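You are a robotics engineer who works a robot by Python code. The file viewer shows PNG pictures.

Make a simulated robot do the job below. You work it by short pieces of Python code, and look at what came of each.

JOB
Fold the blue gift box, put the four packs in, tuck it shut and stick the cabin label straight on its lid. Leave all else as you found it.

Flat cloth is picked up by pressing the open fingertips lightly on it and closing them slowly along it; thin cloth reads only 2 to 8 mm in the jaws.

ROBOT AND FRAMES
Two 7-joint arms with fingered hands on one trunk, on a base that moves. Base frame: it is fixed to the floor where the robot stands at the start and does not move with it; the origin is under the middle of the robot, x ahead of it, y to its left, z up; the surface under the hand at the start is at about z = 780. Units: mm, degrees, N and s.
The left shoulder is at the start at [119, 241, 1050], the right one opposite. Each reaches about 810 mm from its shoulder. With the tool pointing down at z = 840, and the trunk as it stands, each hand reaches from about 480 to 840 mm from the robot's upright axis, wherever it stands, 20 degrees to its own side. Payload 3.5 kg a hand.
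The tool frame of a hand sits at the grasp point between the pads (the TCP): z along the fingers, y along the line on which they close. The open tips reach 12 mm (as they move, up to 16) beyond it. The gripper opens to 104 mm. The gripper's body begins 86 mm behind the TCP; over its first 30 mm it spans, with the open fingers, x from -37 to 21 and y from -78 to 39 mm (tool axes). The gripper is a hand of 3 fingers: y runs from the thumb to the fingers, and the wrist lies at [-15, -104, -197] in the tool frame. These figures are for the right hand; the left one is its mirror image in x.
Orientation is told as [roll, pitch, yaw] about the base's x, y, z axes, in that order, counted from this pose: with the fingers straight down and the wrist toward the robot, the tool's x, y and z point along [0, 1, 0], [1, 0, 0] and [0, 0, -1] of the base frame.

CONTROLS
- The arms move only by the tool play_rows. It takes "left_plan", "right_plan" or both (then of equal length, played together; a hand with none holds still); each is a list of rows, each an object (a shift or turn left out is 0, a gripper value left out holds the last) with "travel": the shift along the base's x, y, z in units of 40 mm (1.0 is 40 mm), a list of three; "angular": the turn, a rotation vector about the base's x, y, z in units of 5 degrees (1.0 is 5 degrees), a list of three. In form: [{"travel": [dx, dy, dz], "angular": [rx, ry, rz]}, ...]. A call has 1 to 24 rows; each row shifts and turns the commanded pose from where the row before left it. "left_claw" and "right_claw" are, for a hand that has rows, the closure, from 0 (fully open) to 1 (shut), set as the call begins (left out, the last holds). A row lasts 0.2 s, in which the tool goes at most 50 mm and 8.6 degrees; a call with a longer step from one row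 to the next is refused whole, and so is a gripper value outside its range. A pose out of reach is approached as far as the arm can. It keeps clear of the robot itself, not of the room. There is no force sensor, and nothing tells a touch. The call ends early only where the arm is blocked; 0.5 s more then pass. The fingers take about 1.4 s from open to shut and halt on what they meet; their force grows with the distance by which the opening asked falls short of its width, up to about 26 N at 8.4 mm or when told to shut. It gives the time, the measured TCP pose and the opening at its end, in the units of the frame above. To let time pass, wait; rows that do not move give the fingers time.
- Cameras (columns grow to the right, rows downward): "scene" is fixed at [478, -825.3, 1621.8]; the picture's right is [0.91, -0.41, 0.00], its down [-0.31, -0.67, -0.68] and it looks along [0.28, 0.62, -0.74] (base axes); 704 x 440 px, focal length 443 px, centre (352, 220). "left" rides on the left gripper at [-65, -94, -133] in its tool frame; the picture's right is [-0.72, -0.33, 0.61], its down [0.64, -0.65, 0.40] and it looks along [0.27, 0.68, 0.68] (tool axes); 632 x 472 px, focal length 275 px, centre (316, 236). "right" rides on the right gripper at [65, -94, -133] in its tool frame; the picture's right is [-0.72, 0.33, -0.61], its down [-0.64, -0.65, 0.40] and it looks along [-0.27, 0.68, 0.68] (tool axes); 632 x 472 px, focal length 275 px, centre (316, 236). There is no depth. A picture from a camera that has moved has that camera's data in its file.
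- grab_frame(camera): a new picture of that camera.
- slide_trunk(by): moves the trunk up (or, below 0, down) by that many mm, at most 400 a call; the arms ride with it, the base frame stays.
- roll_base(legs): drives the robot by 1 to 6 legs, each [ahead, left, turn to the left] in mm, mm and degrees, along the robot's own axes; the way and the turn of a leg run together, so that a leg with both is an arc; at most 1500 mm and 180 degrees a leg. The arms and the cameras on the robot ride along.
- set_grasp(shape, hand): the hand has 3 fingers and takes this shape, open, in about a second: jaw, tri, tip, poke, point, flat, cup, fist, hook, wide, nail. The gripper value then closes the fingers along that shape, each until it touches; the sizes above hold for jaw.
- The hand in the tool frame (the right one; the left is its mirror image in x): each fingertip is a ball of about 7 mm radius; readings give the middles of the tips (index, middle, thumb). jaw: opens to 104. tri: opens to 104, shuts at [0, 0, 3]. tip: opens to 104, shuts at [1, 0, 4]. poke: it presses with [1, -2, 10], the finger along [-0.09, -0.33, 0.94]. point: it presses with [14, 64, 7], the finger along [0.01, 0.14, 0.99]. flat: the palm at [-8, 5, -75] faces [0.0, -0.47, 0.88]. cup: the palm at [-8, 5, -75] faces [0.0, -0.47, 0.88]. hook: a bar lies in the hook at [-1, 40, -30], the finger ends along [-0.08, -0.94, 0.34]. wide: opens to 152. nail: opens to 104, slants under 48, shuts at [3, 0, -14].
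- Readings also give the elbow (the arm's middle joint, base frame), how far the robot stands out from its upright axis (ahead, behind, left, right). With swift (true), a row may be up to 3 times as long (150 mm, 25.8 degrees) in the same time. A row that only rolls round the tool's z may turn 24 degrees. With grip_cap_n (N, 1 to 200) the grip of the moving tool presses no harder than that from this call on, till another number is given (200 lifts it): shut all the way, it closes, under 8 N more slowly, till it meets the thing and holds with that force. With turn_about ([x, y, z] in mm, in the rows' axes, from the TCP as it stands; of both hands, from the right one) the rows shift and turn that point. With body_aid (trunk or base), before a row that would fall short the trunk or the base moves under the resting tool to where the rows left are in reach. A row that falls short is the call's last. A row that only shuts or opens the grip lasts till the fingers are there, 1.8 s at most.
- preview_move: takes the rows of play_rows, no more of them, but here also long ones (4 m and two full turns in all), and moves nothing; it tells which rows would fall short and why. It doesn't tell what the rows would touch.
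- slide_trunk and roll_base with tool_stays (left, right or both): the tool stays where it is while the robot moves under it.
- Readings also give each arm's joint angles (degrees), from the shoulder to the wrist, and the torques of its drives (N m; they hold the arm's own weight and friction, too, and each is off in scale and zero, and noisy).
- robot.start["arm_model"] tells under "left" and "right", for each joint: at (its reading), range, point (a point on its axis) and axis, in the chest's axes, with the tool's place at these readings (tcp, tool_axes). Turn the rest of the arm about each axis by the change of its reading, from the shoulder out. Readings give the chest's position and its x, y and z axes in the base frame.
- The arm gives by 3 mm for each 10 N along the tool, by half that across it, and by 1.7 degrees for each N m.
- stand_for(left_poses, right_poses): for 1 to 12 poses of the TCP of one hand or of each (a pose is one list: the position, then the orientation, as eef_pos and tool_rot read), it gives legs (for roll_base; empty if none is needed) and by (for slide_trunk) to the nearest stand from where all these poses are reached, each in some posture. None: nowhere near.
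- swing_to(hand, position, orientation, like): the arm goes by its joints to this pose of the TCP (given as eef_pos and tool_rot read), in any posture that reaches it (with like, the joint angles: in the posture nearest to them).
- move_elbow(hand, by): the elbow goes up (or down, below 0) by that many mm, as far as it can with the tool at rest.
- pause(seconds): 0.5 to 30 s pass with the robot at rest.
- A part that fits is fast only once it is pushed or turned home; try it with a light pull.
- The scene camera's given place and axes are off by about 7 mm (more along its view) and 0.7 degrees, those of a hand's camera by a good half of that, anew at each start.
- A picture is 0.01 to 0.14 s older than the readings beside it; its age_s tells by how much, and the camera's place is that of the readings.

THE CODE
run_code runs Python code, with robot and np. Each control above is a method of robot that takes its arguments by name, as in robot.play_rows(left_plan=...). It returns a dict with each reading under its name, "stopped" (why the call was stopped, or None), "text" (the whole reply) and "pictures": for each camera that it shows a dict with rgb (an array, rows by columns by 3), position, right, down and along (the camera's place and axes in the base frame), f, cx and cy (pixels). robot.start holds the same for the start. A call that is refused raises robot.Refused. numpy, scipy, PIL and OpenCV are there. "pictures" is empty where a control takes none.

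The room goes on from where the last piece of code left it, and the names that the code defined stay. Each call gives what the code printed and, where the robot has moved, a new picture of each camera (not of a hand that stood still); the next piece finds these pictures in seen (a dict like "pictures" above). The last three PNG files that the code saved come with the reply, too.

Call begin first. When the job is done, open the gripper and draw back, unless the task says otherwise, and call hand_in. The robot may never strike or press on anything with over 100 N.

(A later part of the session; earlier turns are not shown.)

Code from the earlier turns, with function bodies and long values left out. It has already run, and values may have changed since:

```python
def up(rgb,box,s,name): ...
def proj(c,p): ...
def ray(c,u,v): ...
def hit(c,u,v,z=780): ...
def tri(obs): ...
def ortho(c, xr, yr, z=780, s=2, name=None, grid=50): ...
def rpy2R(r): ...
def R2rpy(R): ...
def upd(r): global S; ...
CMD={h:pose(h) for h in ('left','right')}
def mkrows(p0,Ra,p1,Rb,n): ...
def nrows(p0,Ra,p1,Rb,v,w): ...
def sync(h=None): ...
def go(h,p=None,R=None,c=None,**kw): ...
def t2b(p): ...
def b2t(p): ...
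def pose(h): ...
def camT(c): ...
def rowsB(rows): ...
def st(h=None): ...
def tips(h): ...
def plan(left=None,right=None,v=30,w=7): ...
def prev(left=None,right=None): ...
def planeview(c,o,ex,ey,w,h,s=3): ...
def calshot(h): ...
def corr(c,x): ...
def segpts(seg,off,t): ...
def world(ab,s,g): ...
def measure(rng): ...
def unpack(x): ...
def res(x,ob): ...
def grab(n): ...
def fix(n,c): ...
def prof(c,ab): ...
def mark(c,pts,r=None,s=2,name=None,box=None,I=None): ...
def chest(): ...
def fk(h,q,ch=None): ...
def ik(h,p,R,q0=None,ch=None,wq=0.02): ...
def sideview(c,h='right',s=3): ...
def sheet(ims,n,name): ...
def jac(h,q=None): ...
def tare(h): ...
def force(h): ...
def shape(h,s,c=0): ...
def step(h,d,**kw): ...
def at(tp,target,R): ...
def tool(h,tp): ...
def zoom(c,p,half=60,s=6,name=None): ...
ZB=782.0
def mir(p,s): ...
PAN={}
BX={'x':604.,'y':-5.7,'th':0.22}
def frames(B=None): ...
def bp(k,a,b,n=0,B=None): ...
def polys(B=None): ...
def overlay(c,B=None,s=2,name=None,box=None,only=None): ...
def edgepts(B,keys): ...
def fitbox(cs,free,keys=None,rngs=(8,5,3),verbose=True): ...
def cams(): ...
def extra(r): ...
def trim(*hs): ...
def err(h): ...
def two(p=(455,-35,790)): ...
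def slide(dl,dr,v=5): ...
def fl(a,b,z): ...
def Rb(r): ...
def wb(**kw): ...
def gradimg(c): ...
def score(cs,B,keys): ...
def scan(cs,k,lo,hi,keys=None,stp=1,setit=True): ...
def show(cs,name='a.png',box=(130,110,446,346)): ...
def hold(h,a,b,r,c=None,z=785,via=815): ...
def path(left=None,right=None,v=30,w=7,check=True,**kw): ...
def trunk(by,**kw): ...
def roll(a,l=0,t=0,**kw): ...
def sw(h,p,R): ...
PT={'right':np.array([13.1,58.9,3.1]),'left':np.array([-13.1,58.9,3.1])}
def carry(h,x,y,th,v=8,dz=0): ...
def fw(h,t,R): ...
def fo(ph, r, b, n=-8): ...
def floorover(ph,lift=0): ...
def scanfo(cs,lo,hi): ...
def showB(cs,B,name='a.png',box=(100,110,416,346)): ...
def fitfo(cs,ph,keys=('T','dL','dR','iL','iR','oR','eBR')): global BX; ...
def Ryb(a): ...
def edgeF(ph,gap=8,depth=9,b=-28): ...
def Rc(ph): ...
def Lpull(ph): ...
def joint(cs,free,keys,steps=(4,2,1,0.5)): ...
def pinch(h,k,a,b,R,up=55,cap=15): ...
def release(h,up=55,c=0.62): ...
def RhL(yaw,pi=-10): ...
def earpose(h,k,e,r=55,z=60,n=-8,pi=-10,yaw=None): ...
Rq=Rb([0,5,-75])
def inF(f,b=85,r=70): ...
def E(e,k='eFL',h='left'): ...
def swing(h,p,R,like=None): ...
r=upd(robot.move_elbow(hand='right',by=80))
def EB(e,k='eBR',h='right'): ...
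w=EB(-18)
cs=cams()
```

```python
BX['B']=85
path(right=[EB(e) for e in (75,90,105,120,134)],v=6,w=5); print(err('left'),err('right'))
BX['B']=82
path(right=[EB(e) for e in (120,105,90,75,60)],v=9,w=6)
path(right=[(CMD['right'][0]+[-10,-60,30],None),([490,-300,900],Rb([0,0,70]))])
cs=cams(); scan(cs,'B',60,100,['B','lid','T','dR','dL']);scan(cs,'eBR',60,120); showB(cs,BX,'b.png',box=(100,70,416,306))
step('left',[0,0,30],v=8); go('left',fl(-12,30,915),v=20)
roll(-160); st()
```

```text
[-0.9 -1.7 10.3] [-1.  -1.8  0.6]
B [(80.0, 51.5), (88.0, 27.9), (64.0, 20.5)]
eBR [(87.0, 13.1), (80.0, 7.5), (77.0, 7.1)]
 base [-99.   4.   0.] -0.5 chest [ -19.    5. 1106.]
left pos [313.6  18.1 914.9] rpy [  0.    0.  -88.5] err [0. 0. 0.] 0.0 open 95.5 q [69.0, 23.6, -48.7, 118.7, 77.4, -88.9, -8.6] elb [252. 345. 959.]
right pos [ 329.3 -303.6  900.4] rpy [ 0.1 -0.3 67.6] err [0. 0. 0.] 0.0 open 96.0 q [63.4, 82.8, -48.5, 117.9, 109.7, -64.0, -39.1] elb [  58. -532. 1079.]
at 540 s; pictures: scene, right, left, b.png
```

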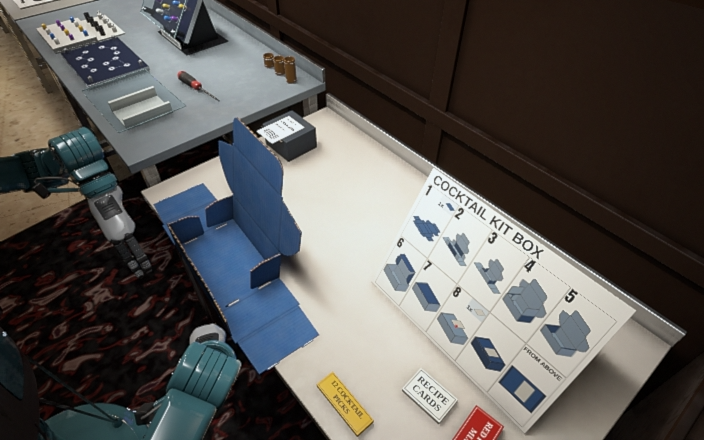

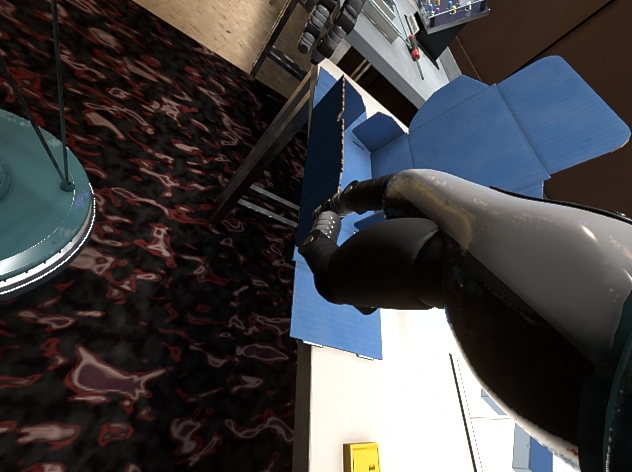

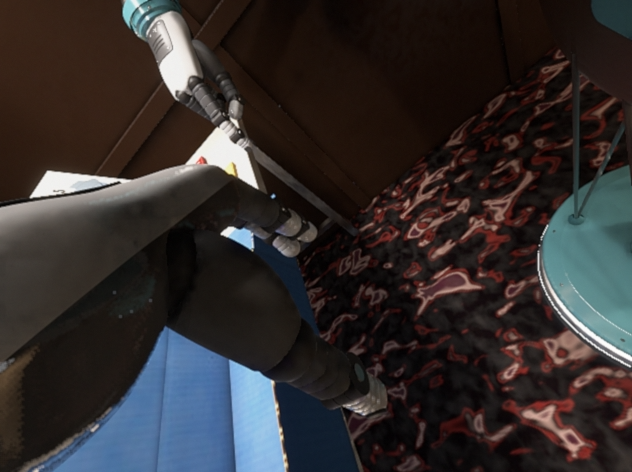

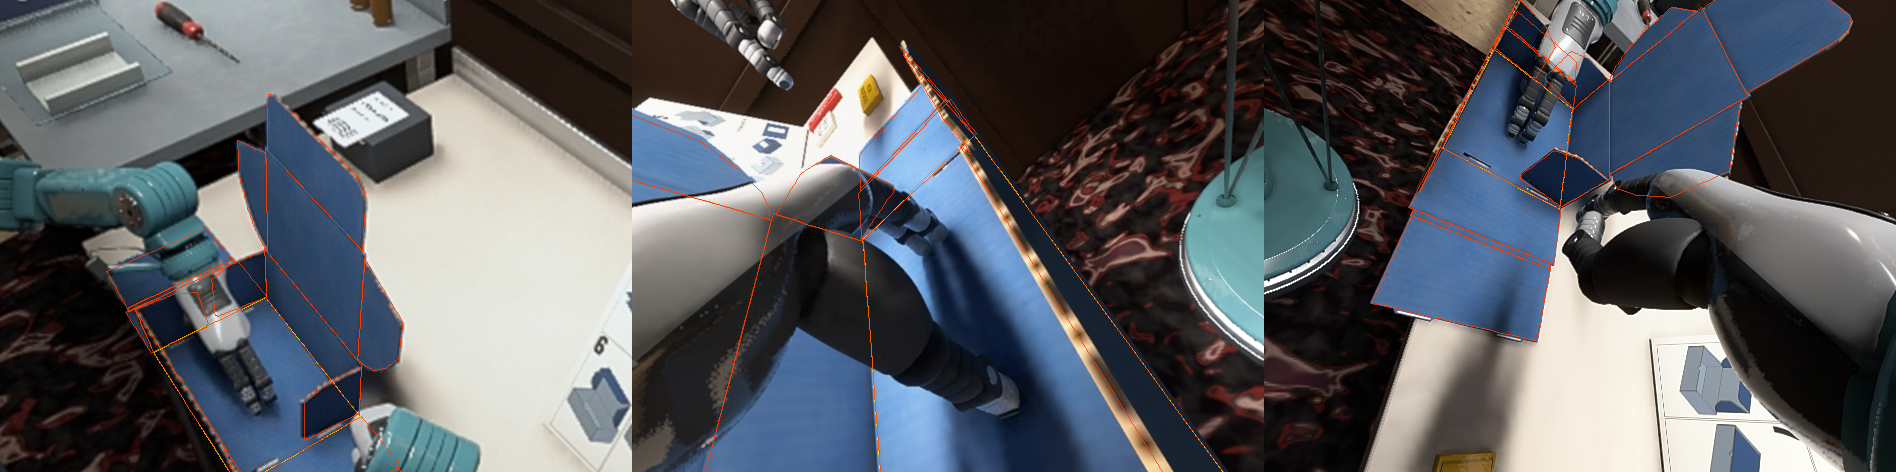

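```python
trunk(60); trim('left','right')
go('left',fl(-40,15,905),Rb([0,0,-90])); go('left',fl(-40,15,812),v=15); go('left',fl(-40,15,783),v=6)
cs=cams(); fitbox(cs,['x','y','th'],keys=['iL','iR','oL','oR']); scan(cs,'F',83,100,['F','eFR'])
BX['F']=91
def E(e,k='eFR',h='right'): return earpose(h,k,e,r=57,z=24,pi=-22,yaw=np.interp(e,[0,135],[38,80]))
w=E(-15); print(sw('right',*w)); path(right=[(w[0]+[-5,-30,75],w[1]),w],v=20); st()
path(right=[E(e) for e in (0,15,30,45,60,75,90,105,120,138)],v=6,w=5); print(err('left'),err('right'))
cs=cams(); BX['eFR']=135; fitbox(cs,['x','y','th'],keys=['iL','iR','oL','oR']);scan(cs,'eFR',100,155); showB(cs,BX,box=(100,70,416,306))
path(right=[E(e) for e in (120,105,90,75,60)],v=9,w=6)
path(right=[([450,-290,900],Rb([0,0,65]))])
cs=cams(); scan(cs,'F',83,100,['F']);scan(cs,'eFR',60,120);scan(cs,'eBR',60,120); showB(cs,BX,'b.png',box=(100,70,416,306))
```

```text
chest [ -40.    6. 1165.] [0.953, 0.2555, -0.163] [-259.0, 495.0]
trim left [-2.1 -0.6  0.2]
trim right [-0.1  1.5  1.3]
fit n 130 rms 0.73 {'x': 481.1, 'y': -13.5, 'th': -3.1}
F [(90.0, 34.2), (92.0, 33.8), (83.0, 24.8)]
(340, array([ 205., -329.,  931.]))
left pos [445.6   3.5 793.4] rpy [  0.4  -1.3 -92.7] err [ 2.2  0.2 10.4] 1.4 open 94.4 q [62.9, 8.7, -54.3, 58.8, 77.2, -70.6, -60.0] elb [ 232.  265. 1000.]
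right pos [ 335.5 -220.6  789. ] rpy [  0.2 -21.8  34.9] err [-0.4 -1.5  1.8] 0.3 open 96.0 q [7.0, 62.0, -32.5, 120.2, 30.3, -20.5, 20.2] elb [  -8. -494. 1009.]
[ 1.4 -0.1 10.4] [ 1.3 -0.5  1.3]
fit n 79 rms 0.64 {'x': 481.8, 'y': -14.4, 'th': -3.2}
eFR [(138.0, 10.0), (133.0, 8.4), (143.0, 8.1)]
F [(92.0, 27.0), (88.0, 26.3), (83.0, 24.2)]
eFR [(92.0, 12.7), (76.0, 7.3), (70.0, 7.1)]
eBR [(87.0, 11.1), (78.0, 6.7), (105.0, 4.9)]
at 566 s; pictures: scene, right, left, a.png, b.png
```

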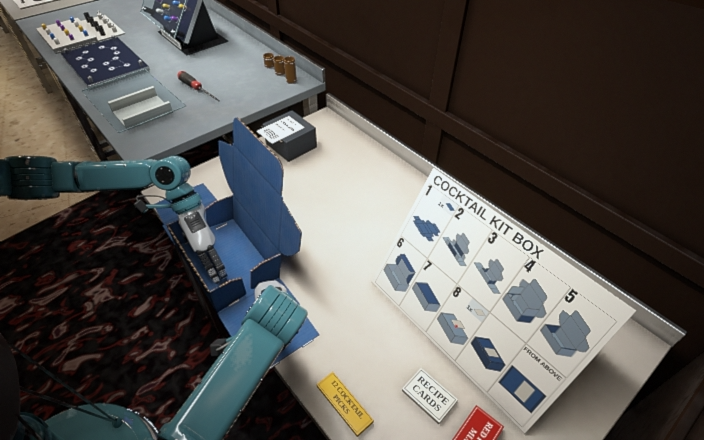

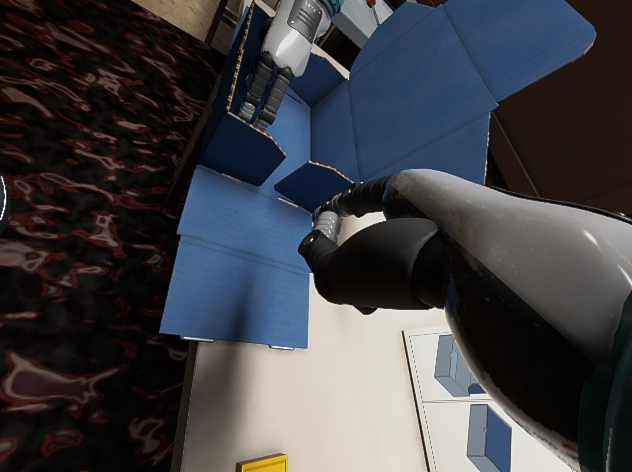

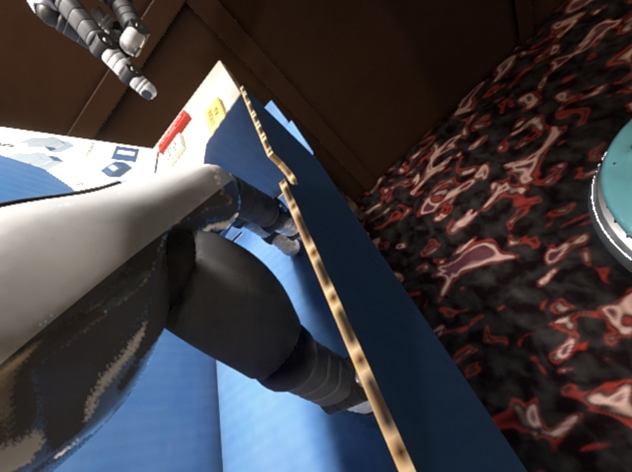

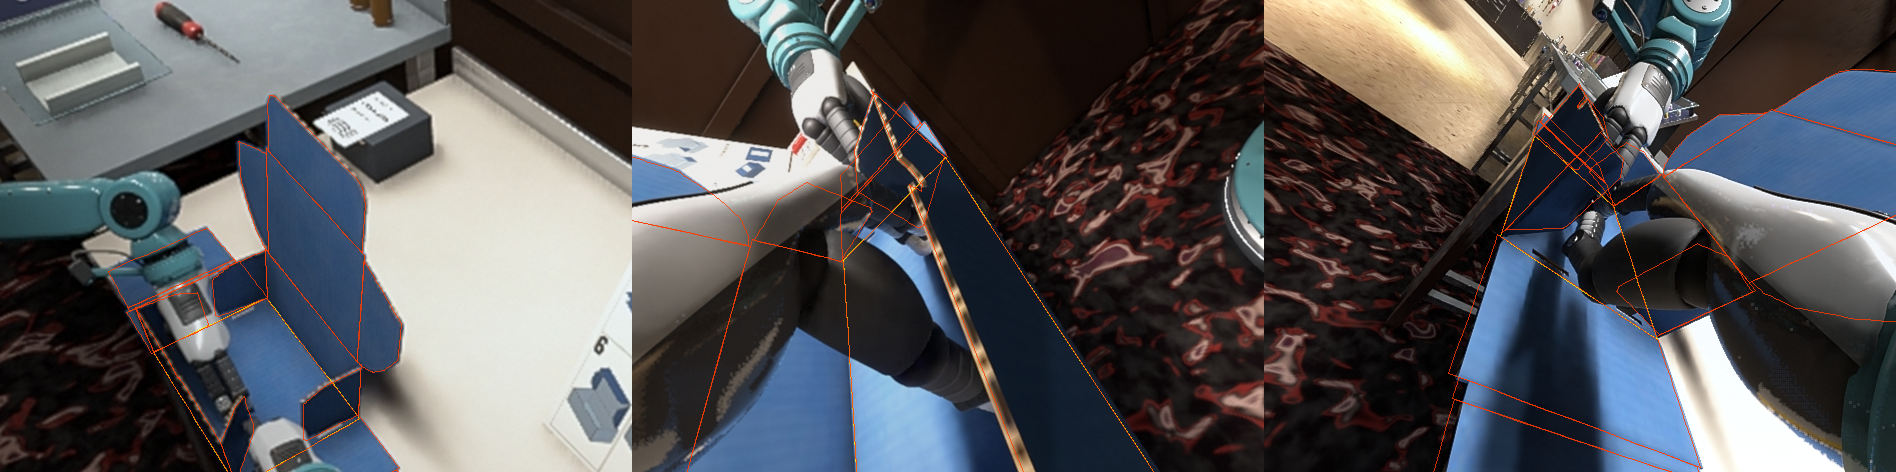

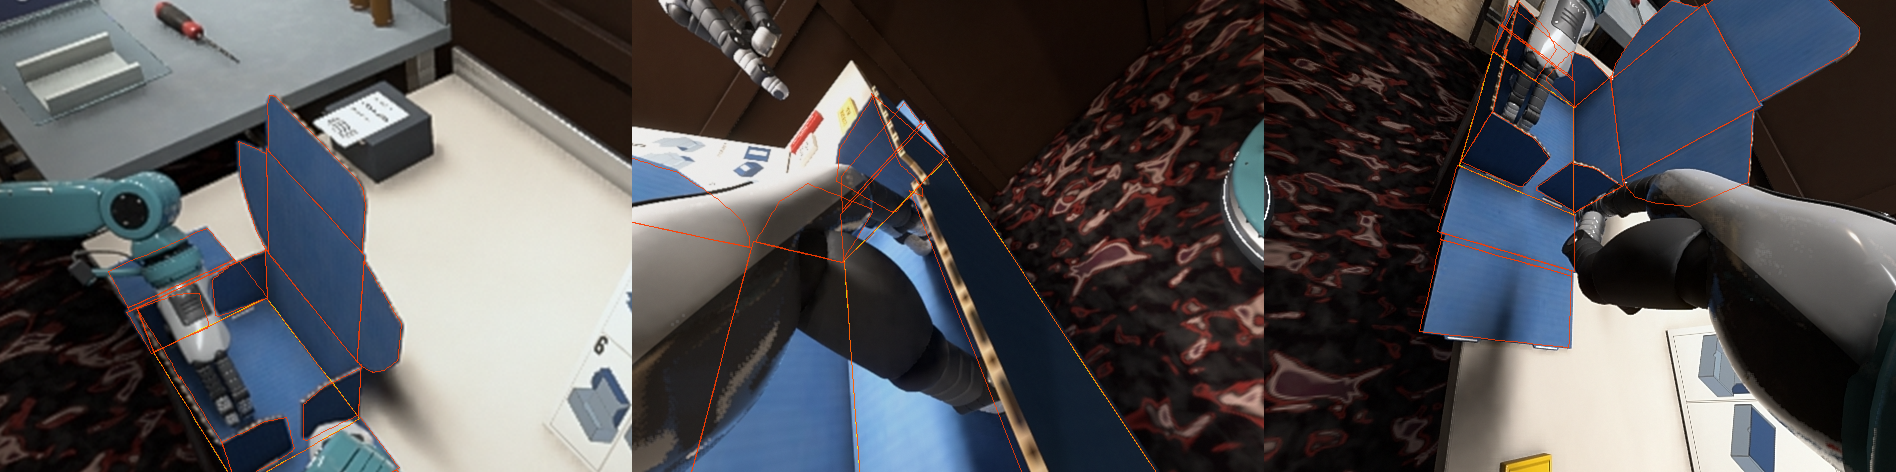

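```python
BX['F']=90
step('left',[0,0,25],v=8); go('left',fl(0,52,812),Rb([0,0,-88]),c=0.4,v=12); go('left',fl(0,52,783),v=6); st('left')
BX['B']=81
path(right=[(EB(75)[0]+[0,-30,30],EB(75)[1]),EB(75)],v=15)
path(right=[EB(e) for e in (90,105,120,132,142)],v=7); path(right=[EB(e) for e in (120,100,80,65)],v=10)
step('right',[0,-20,80],v=20)
Rq=Rb([0,5,80])
def inF(f,b=-70,r=70): return at(PT['right'],bp('F',-76-r,b,8,wb(F=f)),Rq)
w=inF(105); path(right=[(w[0]+[0,0,45],Rq),w],v=15)
path(right=[inF(f) for f in (90,84,79)],v=5); path(right=[inF(f) for f in (90,105)],v=8)
step('right',[0,0,45]); path(right=[([440,-290,900],Rb([0,0,75]))])
cs=cams(); fitbox(cs,['x','y','th'],keys=['iL','iR','oL','oR']); scan(cs,'F',80,100,['F']);scan(cs,'B',70,95,['B','lid','T','dR','dL']);scan(cs,'eFR',80,110);scan(cs,'eBR',80,110); showB(cs,BX,box=(100,70,416,306))
```

```text
left pos [486.4  35.8 793. ] rpy [  0.   -0.3 -91.2] err [ 1.6 -1.7 10. ] 0.3 open 63.0 q [68.6, 5.2, -51.2, 41.5, 79.4, -72.6, -70.5] elb [ 247.  249. 1023.]
PREVIEW: ['right hand would fall short: row 1, 2 (row 1: the arm is stretched; short by 8.0 mm and 2.0 degrees; the last pose is in reach with the trunk moved by -100.0 mm; with body_aid the robot looks for a place from which the rows are in reach)', 'right fingertips at the last pose, as now bent (base frame): [[532.0, -241.0, 821.0], [570.0, -323.0, 848.0], [536.0, -281.0, 834.0]]']
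Traceback (most recent call last):
  File "code78", line 5, in <module>
    path(right=[(EB(75)[0]+[0,-30,30],EB(75)[1]),EB(75)],v=15)
    ~~~~^^^^^^^^^^^^^^^^^^^^^^^^^^^^^^^^^^^^^^^^^^^^^^^^^^^^^^
  File "code43", line 10, in path
    print('PREVIEW:',t.split('\n')[0:2]); raise RuntimeError('not moved')
                                          ^^^^^^^^^^^^^^^^^^^^^^^^^^^^^^^
RuntimeError: not moved
at 570 s; pictures: scene, left
```

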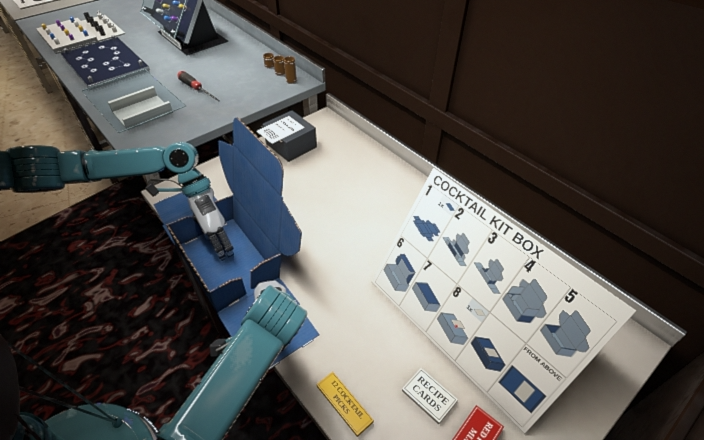

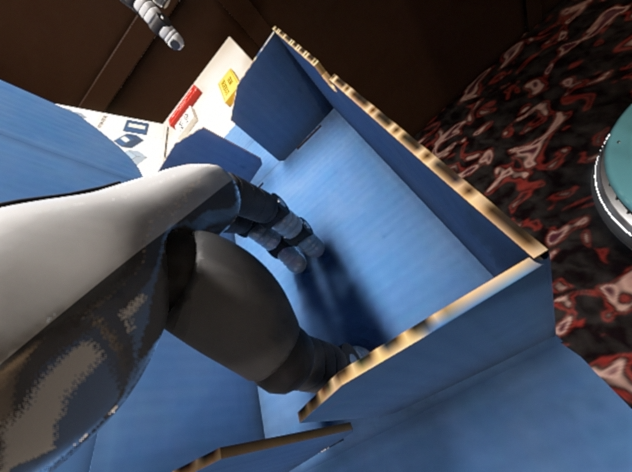

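```python
step('left',[0,0,25],v=8); roll(70,0,tool_stays='both'); st()
go('left',fl(0,52,783),v=6)
path(right=[(EB(75)[0]+[0,-30,30],EB(75)[1]),EB(75)],v=15)
path(right=[EB(e) for e in (90,105,120,132,142)],v=7); path(right=[EB(e) for e in (120,100,80,65)],v=10)
step('right',[0,-20,80],v=20)
Rq=Rb([0,5,80])
def inF(f,b=-70,r=70): return at(PT['right'],bp('F',-76-r,b,8,wb(F=f)),Rq)
w=inF(105); path(right=[(w[0]+[0,0,45],Rq),w],v=15)
path(right=[inF(f) for f in (90,84,79)],v=5); path(right=[inF(f) for f in (90,105)],v=8)
step('right',[0,0,45]); path(right=[([440,-290,900],Rb([0,0,75]))])
cs=cams(); fitbox(cs,['x','y','th'],keys=['iL','iR','oL','oR']); scan(cs,'F',80,100,['F']);scan(cs,'B',70,95,['B','lid','T','dR','dL']);scan(cs,'eFR',80,110);scan(cs,'eBR',80,110); showB(cs,BX,box=(100,70,416,306))
```

```text
base [-29.   5.   0.] -0.2 chest [  29.    5. 1166.]
left pos [486.1  37.4 808. ] rpy [ -0.2  -0.2 -91.2] err [ 1.3 -0.2  0. ] 0.3 open 62.8 q [59.3, 18.7, -54.3, 76.8, 76.6, -72.8, -50.1] elb [282. 319. 986.]
right pos [ 451.5 -291.8  897.7] rpy [ 0.2  0.  61.7] err [ 1.5 -1.8 -2.3] 0.2 open 0.0 q [73.0, 70.3, -70.1, 103.2, 102.3, -56.1, -37.7] elb [ 164. -513. 1114.]
fit n 87 rms 0.82 {'x': 484.3, 'y': -14.5, 'th': -3.7}
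F [(83.0, 25.4), (86.0, 25.0), (80.0, 22.1)]
B [(79.0, 53.3), (88.0, 24.7), (95.0, 20.9)]
eFR [(90.0, 14.7), (88.0, 14.5), (101.0, 11.2)]
eBR [(97.0, 12.6), (107.0, 6.9), (82.0, 6.2)]
at 595 s; pictures: scene, right, a.png
```

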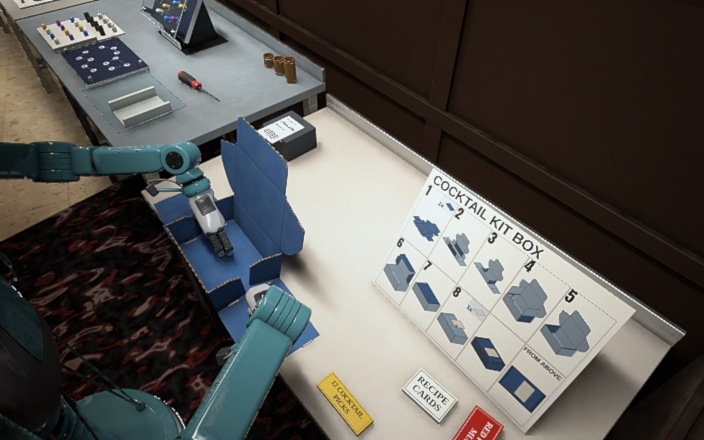

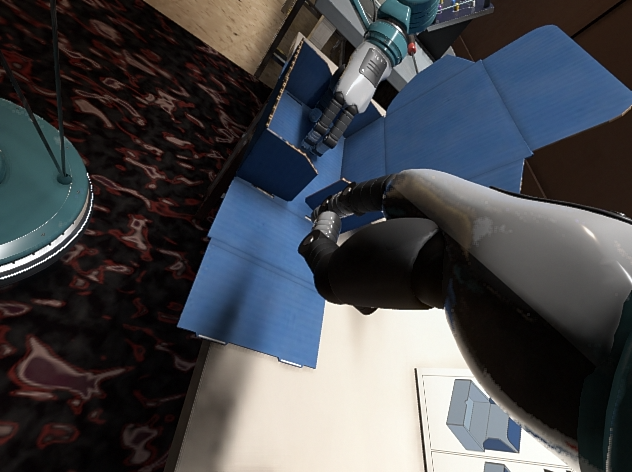

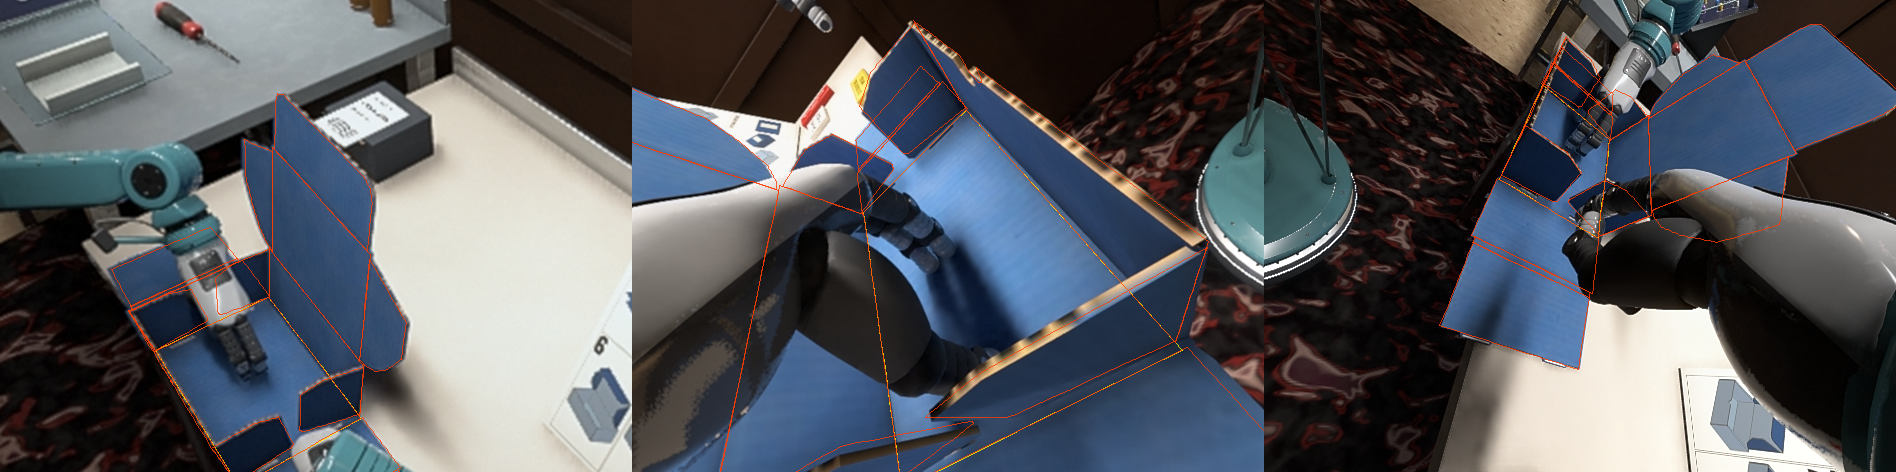

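```python
BX['F']=85
Rq=Rb([0,5,80])
def inE(e): return at(PT['right'],bp('eBR',76.5+62,-115.5-55,8,wb(eBR=e)),Rq)
w=inE(112); path(right=[(w[0]+[0,0,50],Rq),w],v=18)
path(right=[inE(e) for e in (97,91,85)],v=5); path(right=[inE(112)],v=8); step('right',[0,0,55])
path(right=[([440,-290,900],Rb([0,0,70]))])
cs=cams(); scan(cs,'eBR',84,105)
RW=Rb([0,-37,25])
go('right',[360,-300,850],Rb([0,-20,45])); shape('right','flat')
t0=fl(-68,-183,768); print(t0, sw('right',*fw('right',t0,RW)))
path(right=[fw('right',t0+[-45,-30,70],RW),fw('right',t0+[-45,0,0],RW),fw('right',t0,RW)],v=18); st('right'); print(tips('right').round(1))
```

```text
eBR [(86.0, 12.0)]
[ 404.79294238 -192.74981822  768.        ] (399, array([ 151., -296.,  784.]))
right pos [ 332.8 -209.4  687.4] rpy [  0.2 -37.1  21.3] err [-0.5 -0.5 -1.6] 0.2 open 96.4 q [45.8, 55.8, -118.0, 104.9, 105.6, 65.2, -45.9] elb [ 149. -472.  999.]
[[ 385.5 -176.2  765.7]
 [ 405.1 -193.1  766.1]
 [ 333.4 -164.9  758.3]]
at 611 s; pictures: scene, right
```

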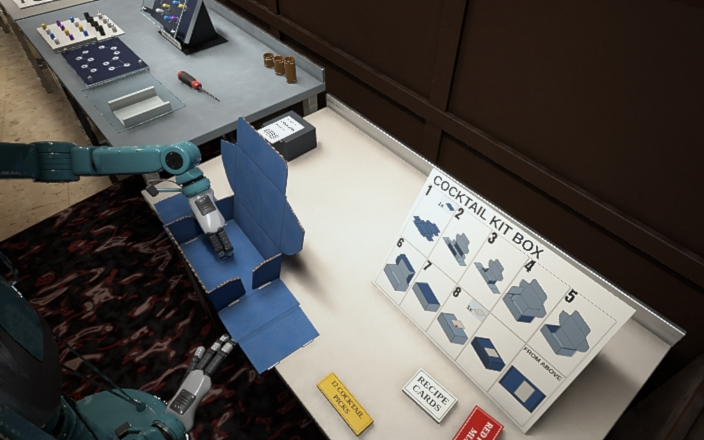

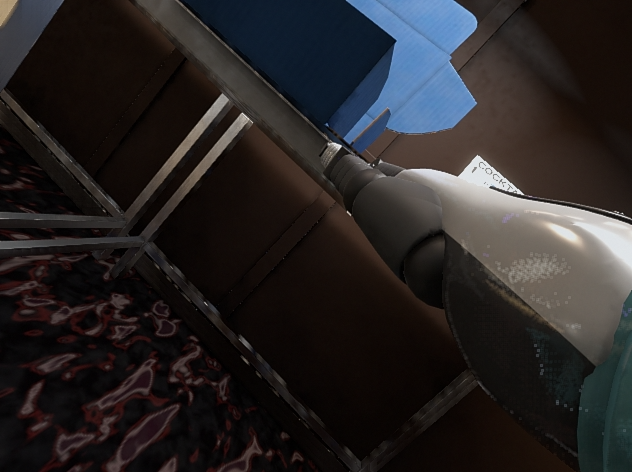

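```python
def wing(h,al,a,r,yaw,pi=-37):
    s=1 if h=='left' else -1; k='oL' if s>0 else 'oR'
    return fw(h,bp(k,a,s*(118.5+r),-8.3,wb(**{k:al})),Rb([0,pi,-s*yaw]))
path(right=[wing('right',*x) for x in ((0,-68,64,25),(10,-67,64,25),(22,-64,64,28),(34,-58,64,38),(46,-48,64,52),(58,-38,64,66),(70,-32,64,72))],v=7,w=4); print(err('right'),err('left'))
BX['oR']=70
cs=cams(); scan(cs,'oR',55,85,['oR','iR']); showB(cs,BX,box=(100,70,416,306))
```

```text
[-0.7 -2.6 -3. ] [ 2.9 -2.2 10.6]
oR [(69.0, 24.9), (67.0, 24.5), (55.0, 22.6)]
at 616 s; pictures: scene, right, a.png
```

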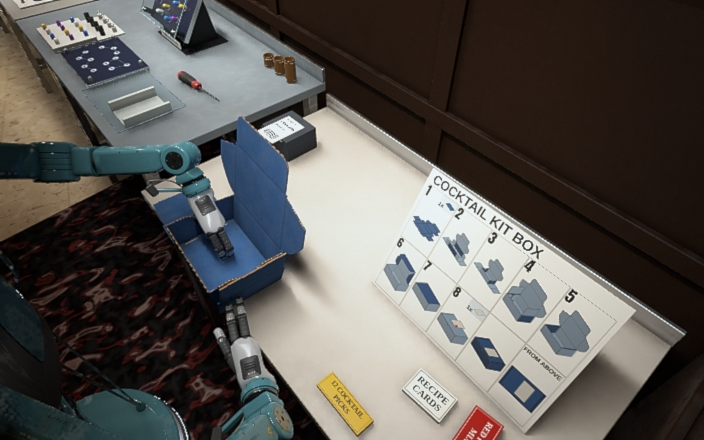

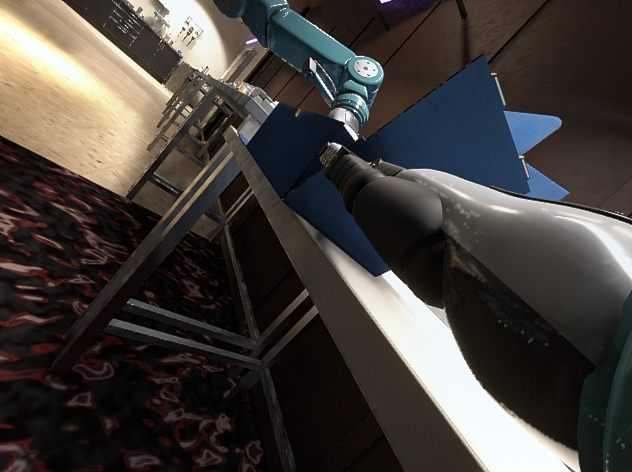

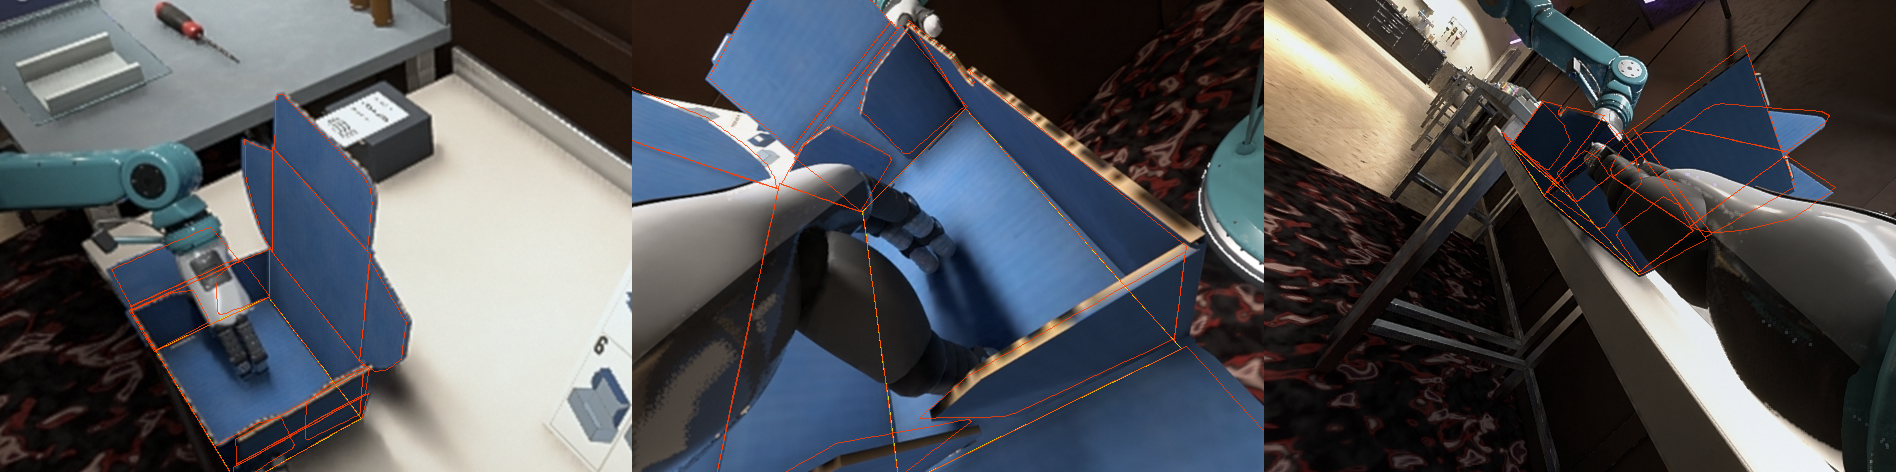

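```python
path(right=[wing('right',*x) for x in ((80,-25,64,75),(90,-20,64,78),(95,-20,64,78))],v=5,w=4); print(err('right'),err('left'))
cs=cams(); fitbox(cs,['x','y','th'],keys=['iL','oL','T','dR']); scan(cs,'oR',80,100,['oR','iR']); showB(cs,BX,box=(100,70,416,306))
path(right=[fw('right',fl(-20,-200,835),Rb([0,-33,78])),fw('right',fl(-20,-280,835),Rb([0,-25,78]))],v=12,w=4); st('right')
cs=cams(); scan(cs,'oR',30,80,['oR','iR']); showB(cs,BX,'b.png',box=(100,70,416,306))
```

```text
[-2.1 -4.2 -2.9] [ 2.4 -1.6 11.3]
fit n 67 rms 0.6 {'x': 487.8, 'y': -14.4, 'th': -3.5}
oR [(90.0, 31.1), (95.0, 23.9), (100.0, 22.3)]
right pos [ 415.5 -374.4  770.7] rpy [  0.  -25.1  74.5] err [-1.4 -0.5 -2.1] 0.1 open 0.1 q [81.6, 63.4, -123.0, 61.7, 4.3, 65.4, 48.9] elb [ 189. -495. 1100.]
oR [(52.0, 31.9), (42.0, 17.4), (39.0, 15.9)]
at 621 s; pictures: scene, right, a.png, b.png
```

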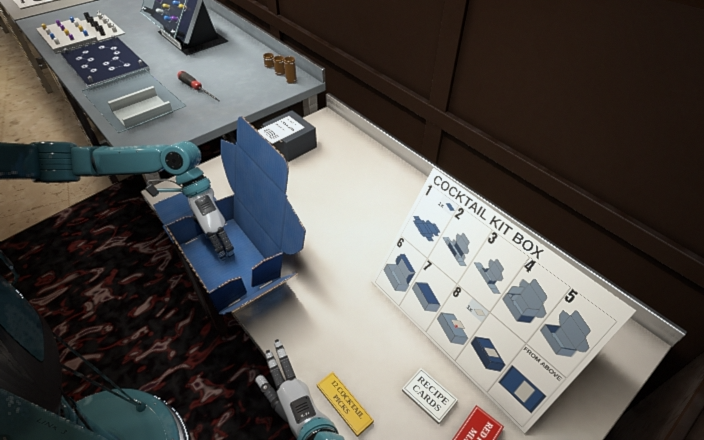

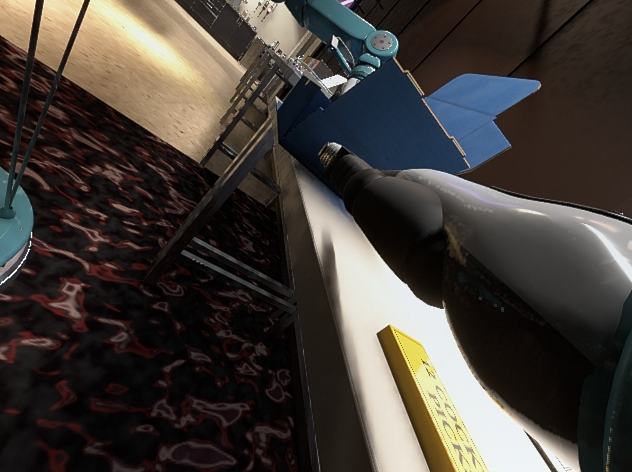

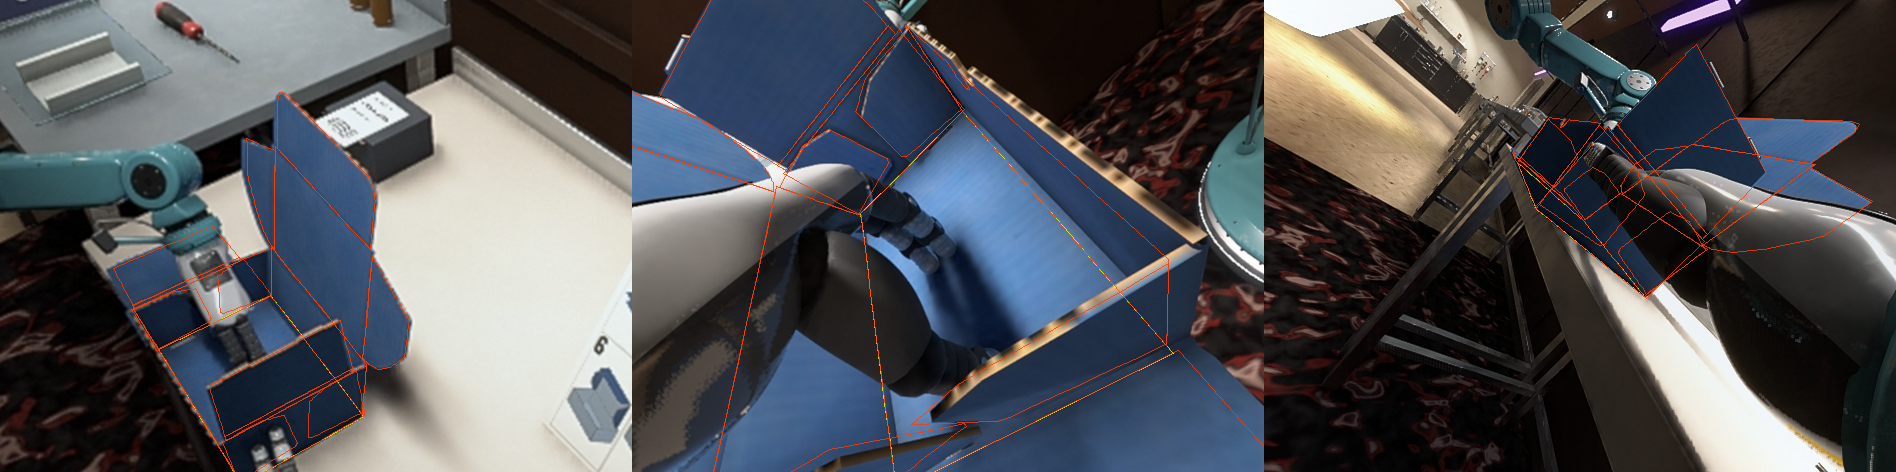

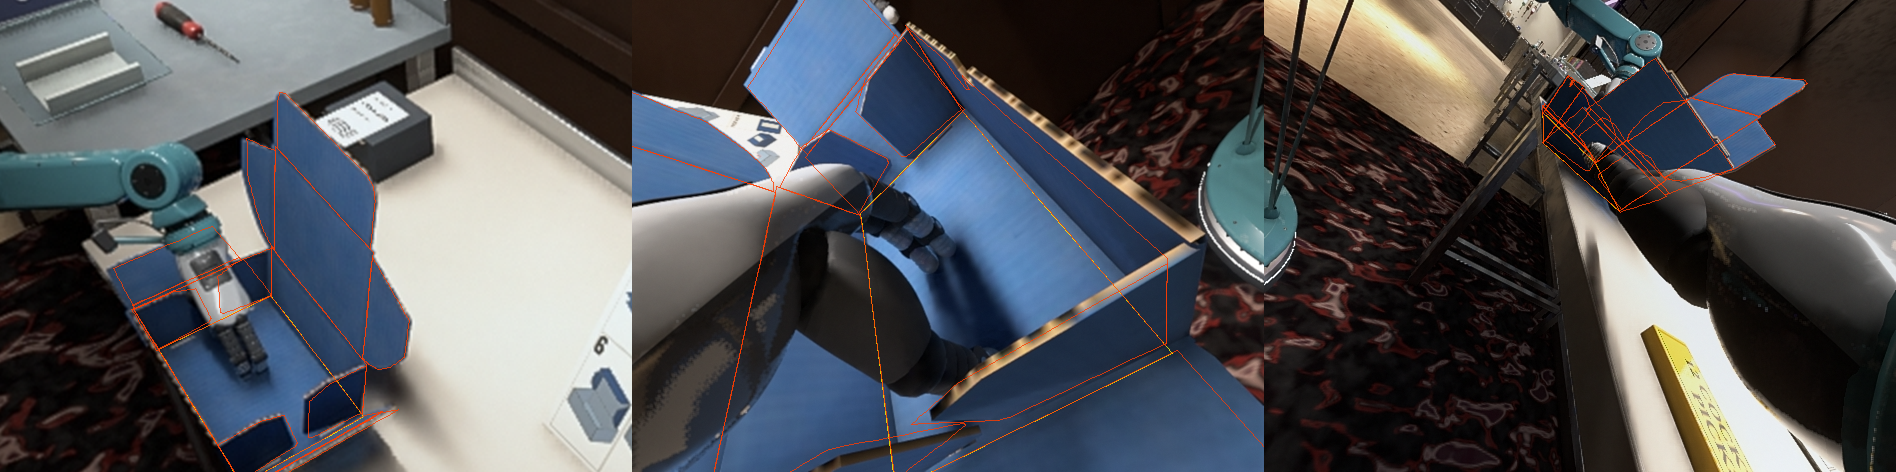

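```python
from matplotlib.path import Path as MP
```

```text
Traceback (most recent call last):
  File "code83", line 2, in <module>
    from matplotlib.path import Path as MP
ModuleNotFoundError: No module named 'matplotlib'
at 621 s; pictures: none, as the robot has not moved
```

```python
def inpoly(pts,poly):
    x,y=pts[:,0],pts[:,1];ins=np.zeros(len(pts),bool);P_=np.array(poly,float)
    for i in range(len(P_)):
        (x0,y0),(x1,y1)=P_[i],P_[(i+1)%len(P_)]
        if y0!=y1: ins^=((y0>y)!=(y1>y))&(x<(x1-x0)*(y-y0)/(y1-y0)+x0)
    return ins
_EP={}
def EP(keys):
    kk=tuple(keys)
    if kk not in _EP:
        E=edgepts(None,keys);_EP[kk]=(np.array([e[0] for e in E]),np.array([[*e[1],0] for e in E]),np.array([[*e[2],0] for e in E]))
    return _EP[kk]
def wpts(B,keys):
    K,AB,Dd=EP(keys);T=frames(B);w=np.zeros_like(AB);d=w.copy();n=w.copy()
    for k in keys:
        m=K==k;w[m]=AB[m]@T[k][0].T+T[k][1];d[m]=Dd[m]@T[k][0].T;n[m]=T[k][0][:,2]
    return w,d,n
def visible(c,B,w):
    T=frames(B);o=np.array(c['position']);vis=np.ones(len(w),bool)
    for k,(R,t) in T.items():
        ol=R.T@(o-t);wl=(w-t)@R;den=ol[2]-wl[:,2];s=ol[2]/np.where(np.abs(den)<1e-6,1e-6,den);L=np.linalg.norm(w-o,axis=1)
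        hitp=ol+(wl-ol)*s[:,None];vis&=~((s>0)&((1-s)*L>6)&inpoly(hitp,PAN[k][3]))
    return vis
def score2(cs,B,keys,vis):
    w,d,n=wpts(B,keys);tot=0
    for c,v in zip(cs,vis):
        gx,gy=gradimg(c)
        for off in (-1.2,1.2):
            ww=w+n*off;q=proj(c,ww);tg=proj(c,ww+d)-q;tg/=np.linalg.norm(tg,axis=1)[:,None]+1e-9
            m=v&((ww-c['position'])@c['along']>20)&(q[:,0]>1)&(q[:,1]>1)&(q[:,0]<gx.shape[1]-2)&(q[:,1]<gx.shape[0]-2)
            i=q[m,1].astype(int);j=q[m,0].astype(int);t=tg[m]
            gn=np.linalg.norm(-gx[i,j]*t[:,1:2]+gy[i,j]*t[:,0:1],axis=1);gt=np.linalg.norm(gx[i,j]*t[:,0:1]+gy[i,j]*t[:,1:2],axis=1)
            tot+=np.sqrt(np.clip(gn-1.5*gt,0,0.15)).sum()
    return tot
def refit(cs,free,steps=(2,1,0.5),keys=None,span=3):
    keys=keys or [k for k in PAN if k not in('sL','sR')]
    for s in steps:
        w,_,_=wpts(BX,keys);vis=[visible(c,BX,w) for c in cs]
        for it in range(2):
            for k in free:
                sc_=s*(0.4 if k=='th' else 1);a=BX[k]+sc_*np.arange(-span,span+1);v=[score2(cs,wb(**{k:x}),keys,vis) for x in a];BX[k]=float(a[int(np.argmax(v))])
    print({k:round(BX[k],1) for k in free})
def scan2(cs,k,lo,hi,keys=None,stp=1):
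    keys=keys or [k];a=np.arange(lo,hi+.01,stp);s=[]
    for x in a:
        B=wb(**{k:x});w,_,_=wpts(B,keys);s.append(score2(cs,B,keys,[visible(c,B,w) for c in cs]))
    s=np.array(s);pk=[i for i in np.argsort(-s) if (i==0 or s[i]>=s[i-1]) and (i==len(s)-1 or s[i]>=s[i+1])][:3]
    print(k,[(float(a[i]),round(float(s[i]),1)) for i in pk]);BX[k]=float(a[pk[0]])
step('left',[0,0,25],v=8); 
go('right',[400,-400,900],Rb([0,-20,78])); shape('right','jaw',0.1)
roll(45,0,tool_stays='both')
q,e=ik('right',np.array([470,-360,900.]),Rb([0,-25,90]),[60,60,-50,80,110,-70,-60]); print(q.round(),e)
swing('right',[470,-360,900],Rb([0,-25,90]),q)
go('left',fl(0,52,783),v=6)
BX['x']=483
cs=cams(); refit(cs,['x','y','th','F','B','lid','oR','eFR','eBR','eFL','eBL']); showB(cs,BX,box=(100,70,416,306))
```

```text
base [15.  2.  0.] -0.2 chest [  75.    4. 1166.]
[ 48.  65. -39.  72. 133. -87. -93.] 0.009598276375721316

right pos [ 470.  -360.8  900.9] rpy [  0.  -25.3  86.4] err [-0.  -0.8  0.9] 0.3 open 93.5 q [48.7, 65.4, -40.9, 71.8, 134.2, -86.2, -93.3] elb [ 200. -505. 1068.]
{'x': 484.5, 'y': -14.4, 'th': -2.7, 'F': 86.0, 'B': 79.0, 'lid': -2.5, 'oR': 53.0, 'eFR': 90.5, 'eBR': 93.0, 'eFL': 91.5, 'eBL': 91.0}
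at 634 s; pictures: scene, right, left, a.png
```

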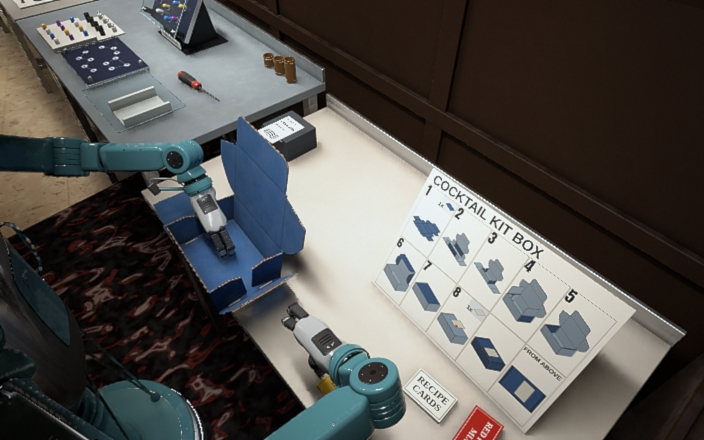

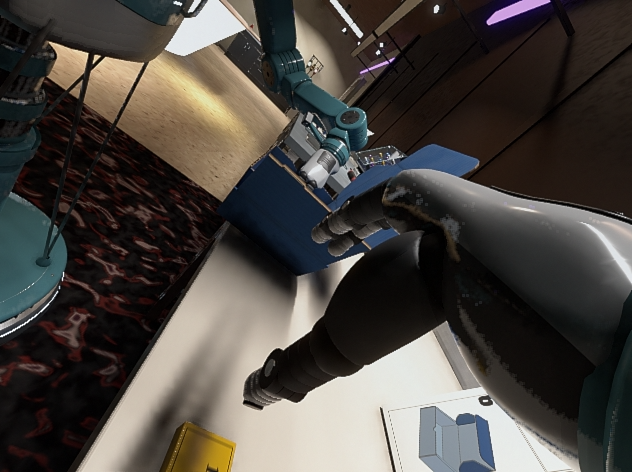

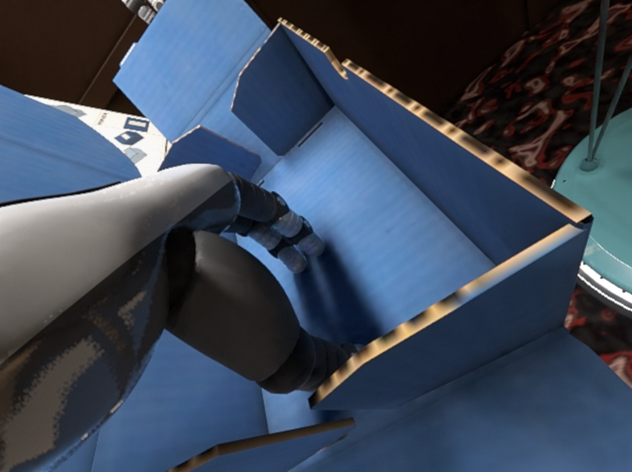

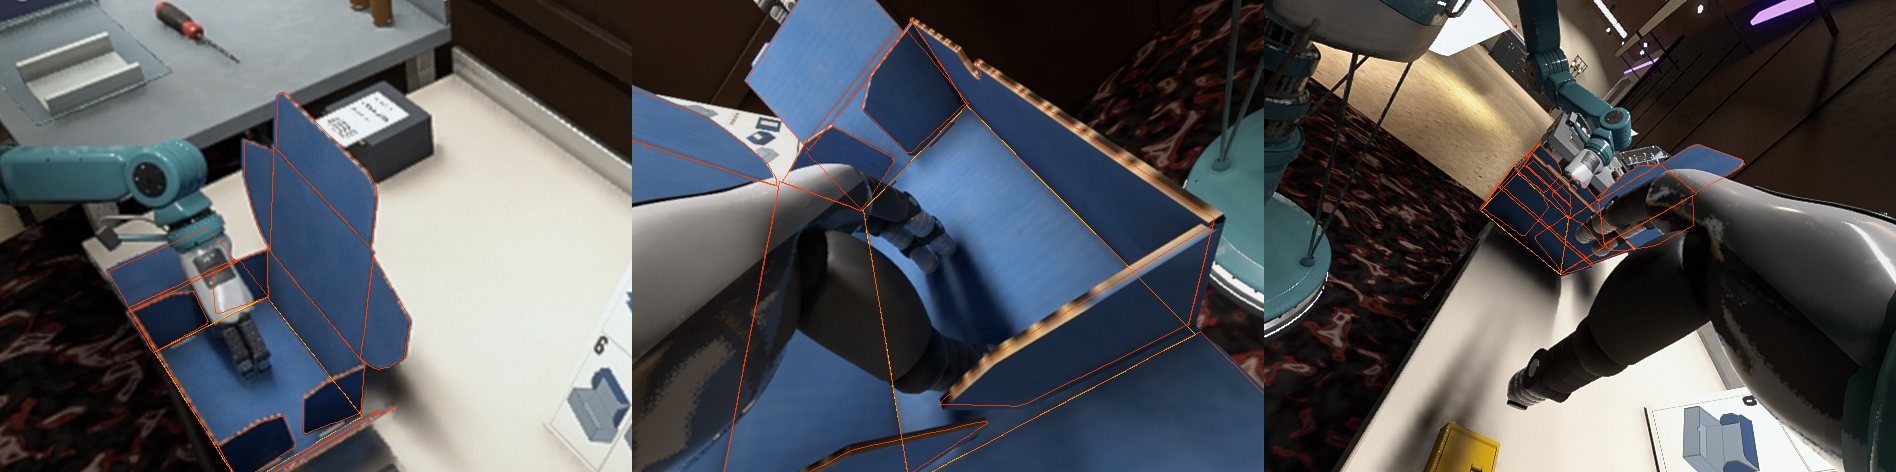

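```python
def side(h,xt,zt,gam,c,a=0):
    s=1 if h=='left' else -1
    R=Rb([0,-gam,-s*90]);half=52*(1-c)+7.3
    return at([0,-half,2.5],fl(a,s*(118.5-xt),ZB+zt),R)
def sgo(h,*A,v=8,w=4,a=0,**kw):
    return path(**{h:[side(h,*x,a=a) for x in A],h[0]+'c':A[-1][3]},v=v,w=w,**kw)
sgo('right',(-185,34,55,0.15),v=20,w=6); st('right')
sgo('right',(-150,32,55,0.15),(-110,36,55,0.15),(-60,44,55,0.15),(-30,48,55,0.15),(-12,52,55,0.15),v=8); print(err('right'),err('left'))
BX.update(oR=89,sR=22,iR=22)
cs=cams(); refit(cs,['x','y','th','oR','sR','iR'],steps=(3,1.5,0.7)); showB(cs,BX,box=(100,70,416,306))
```

```text
right pos [ 469.7 -290.6  860.7] rpy [ -0.2 -55.3  87.3] err [-1.8 -0.5  1.1] 0.4 open 88.5 q [39.5, 46.8, -33.3, 52.2, 147.7, -96.9, -107.6] elb [ 222. -445.  985.]
[-0.3  0.3  0.9] [ 0.9 -0.7 11.6]
{'x': 483.7, 'y': -16.0, 'th': -2.4, 'oR': 91.3, 'sR': 28.0, 'iR': 20.5}
at 642 s; pictures: scene, right, a.png
```

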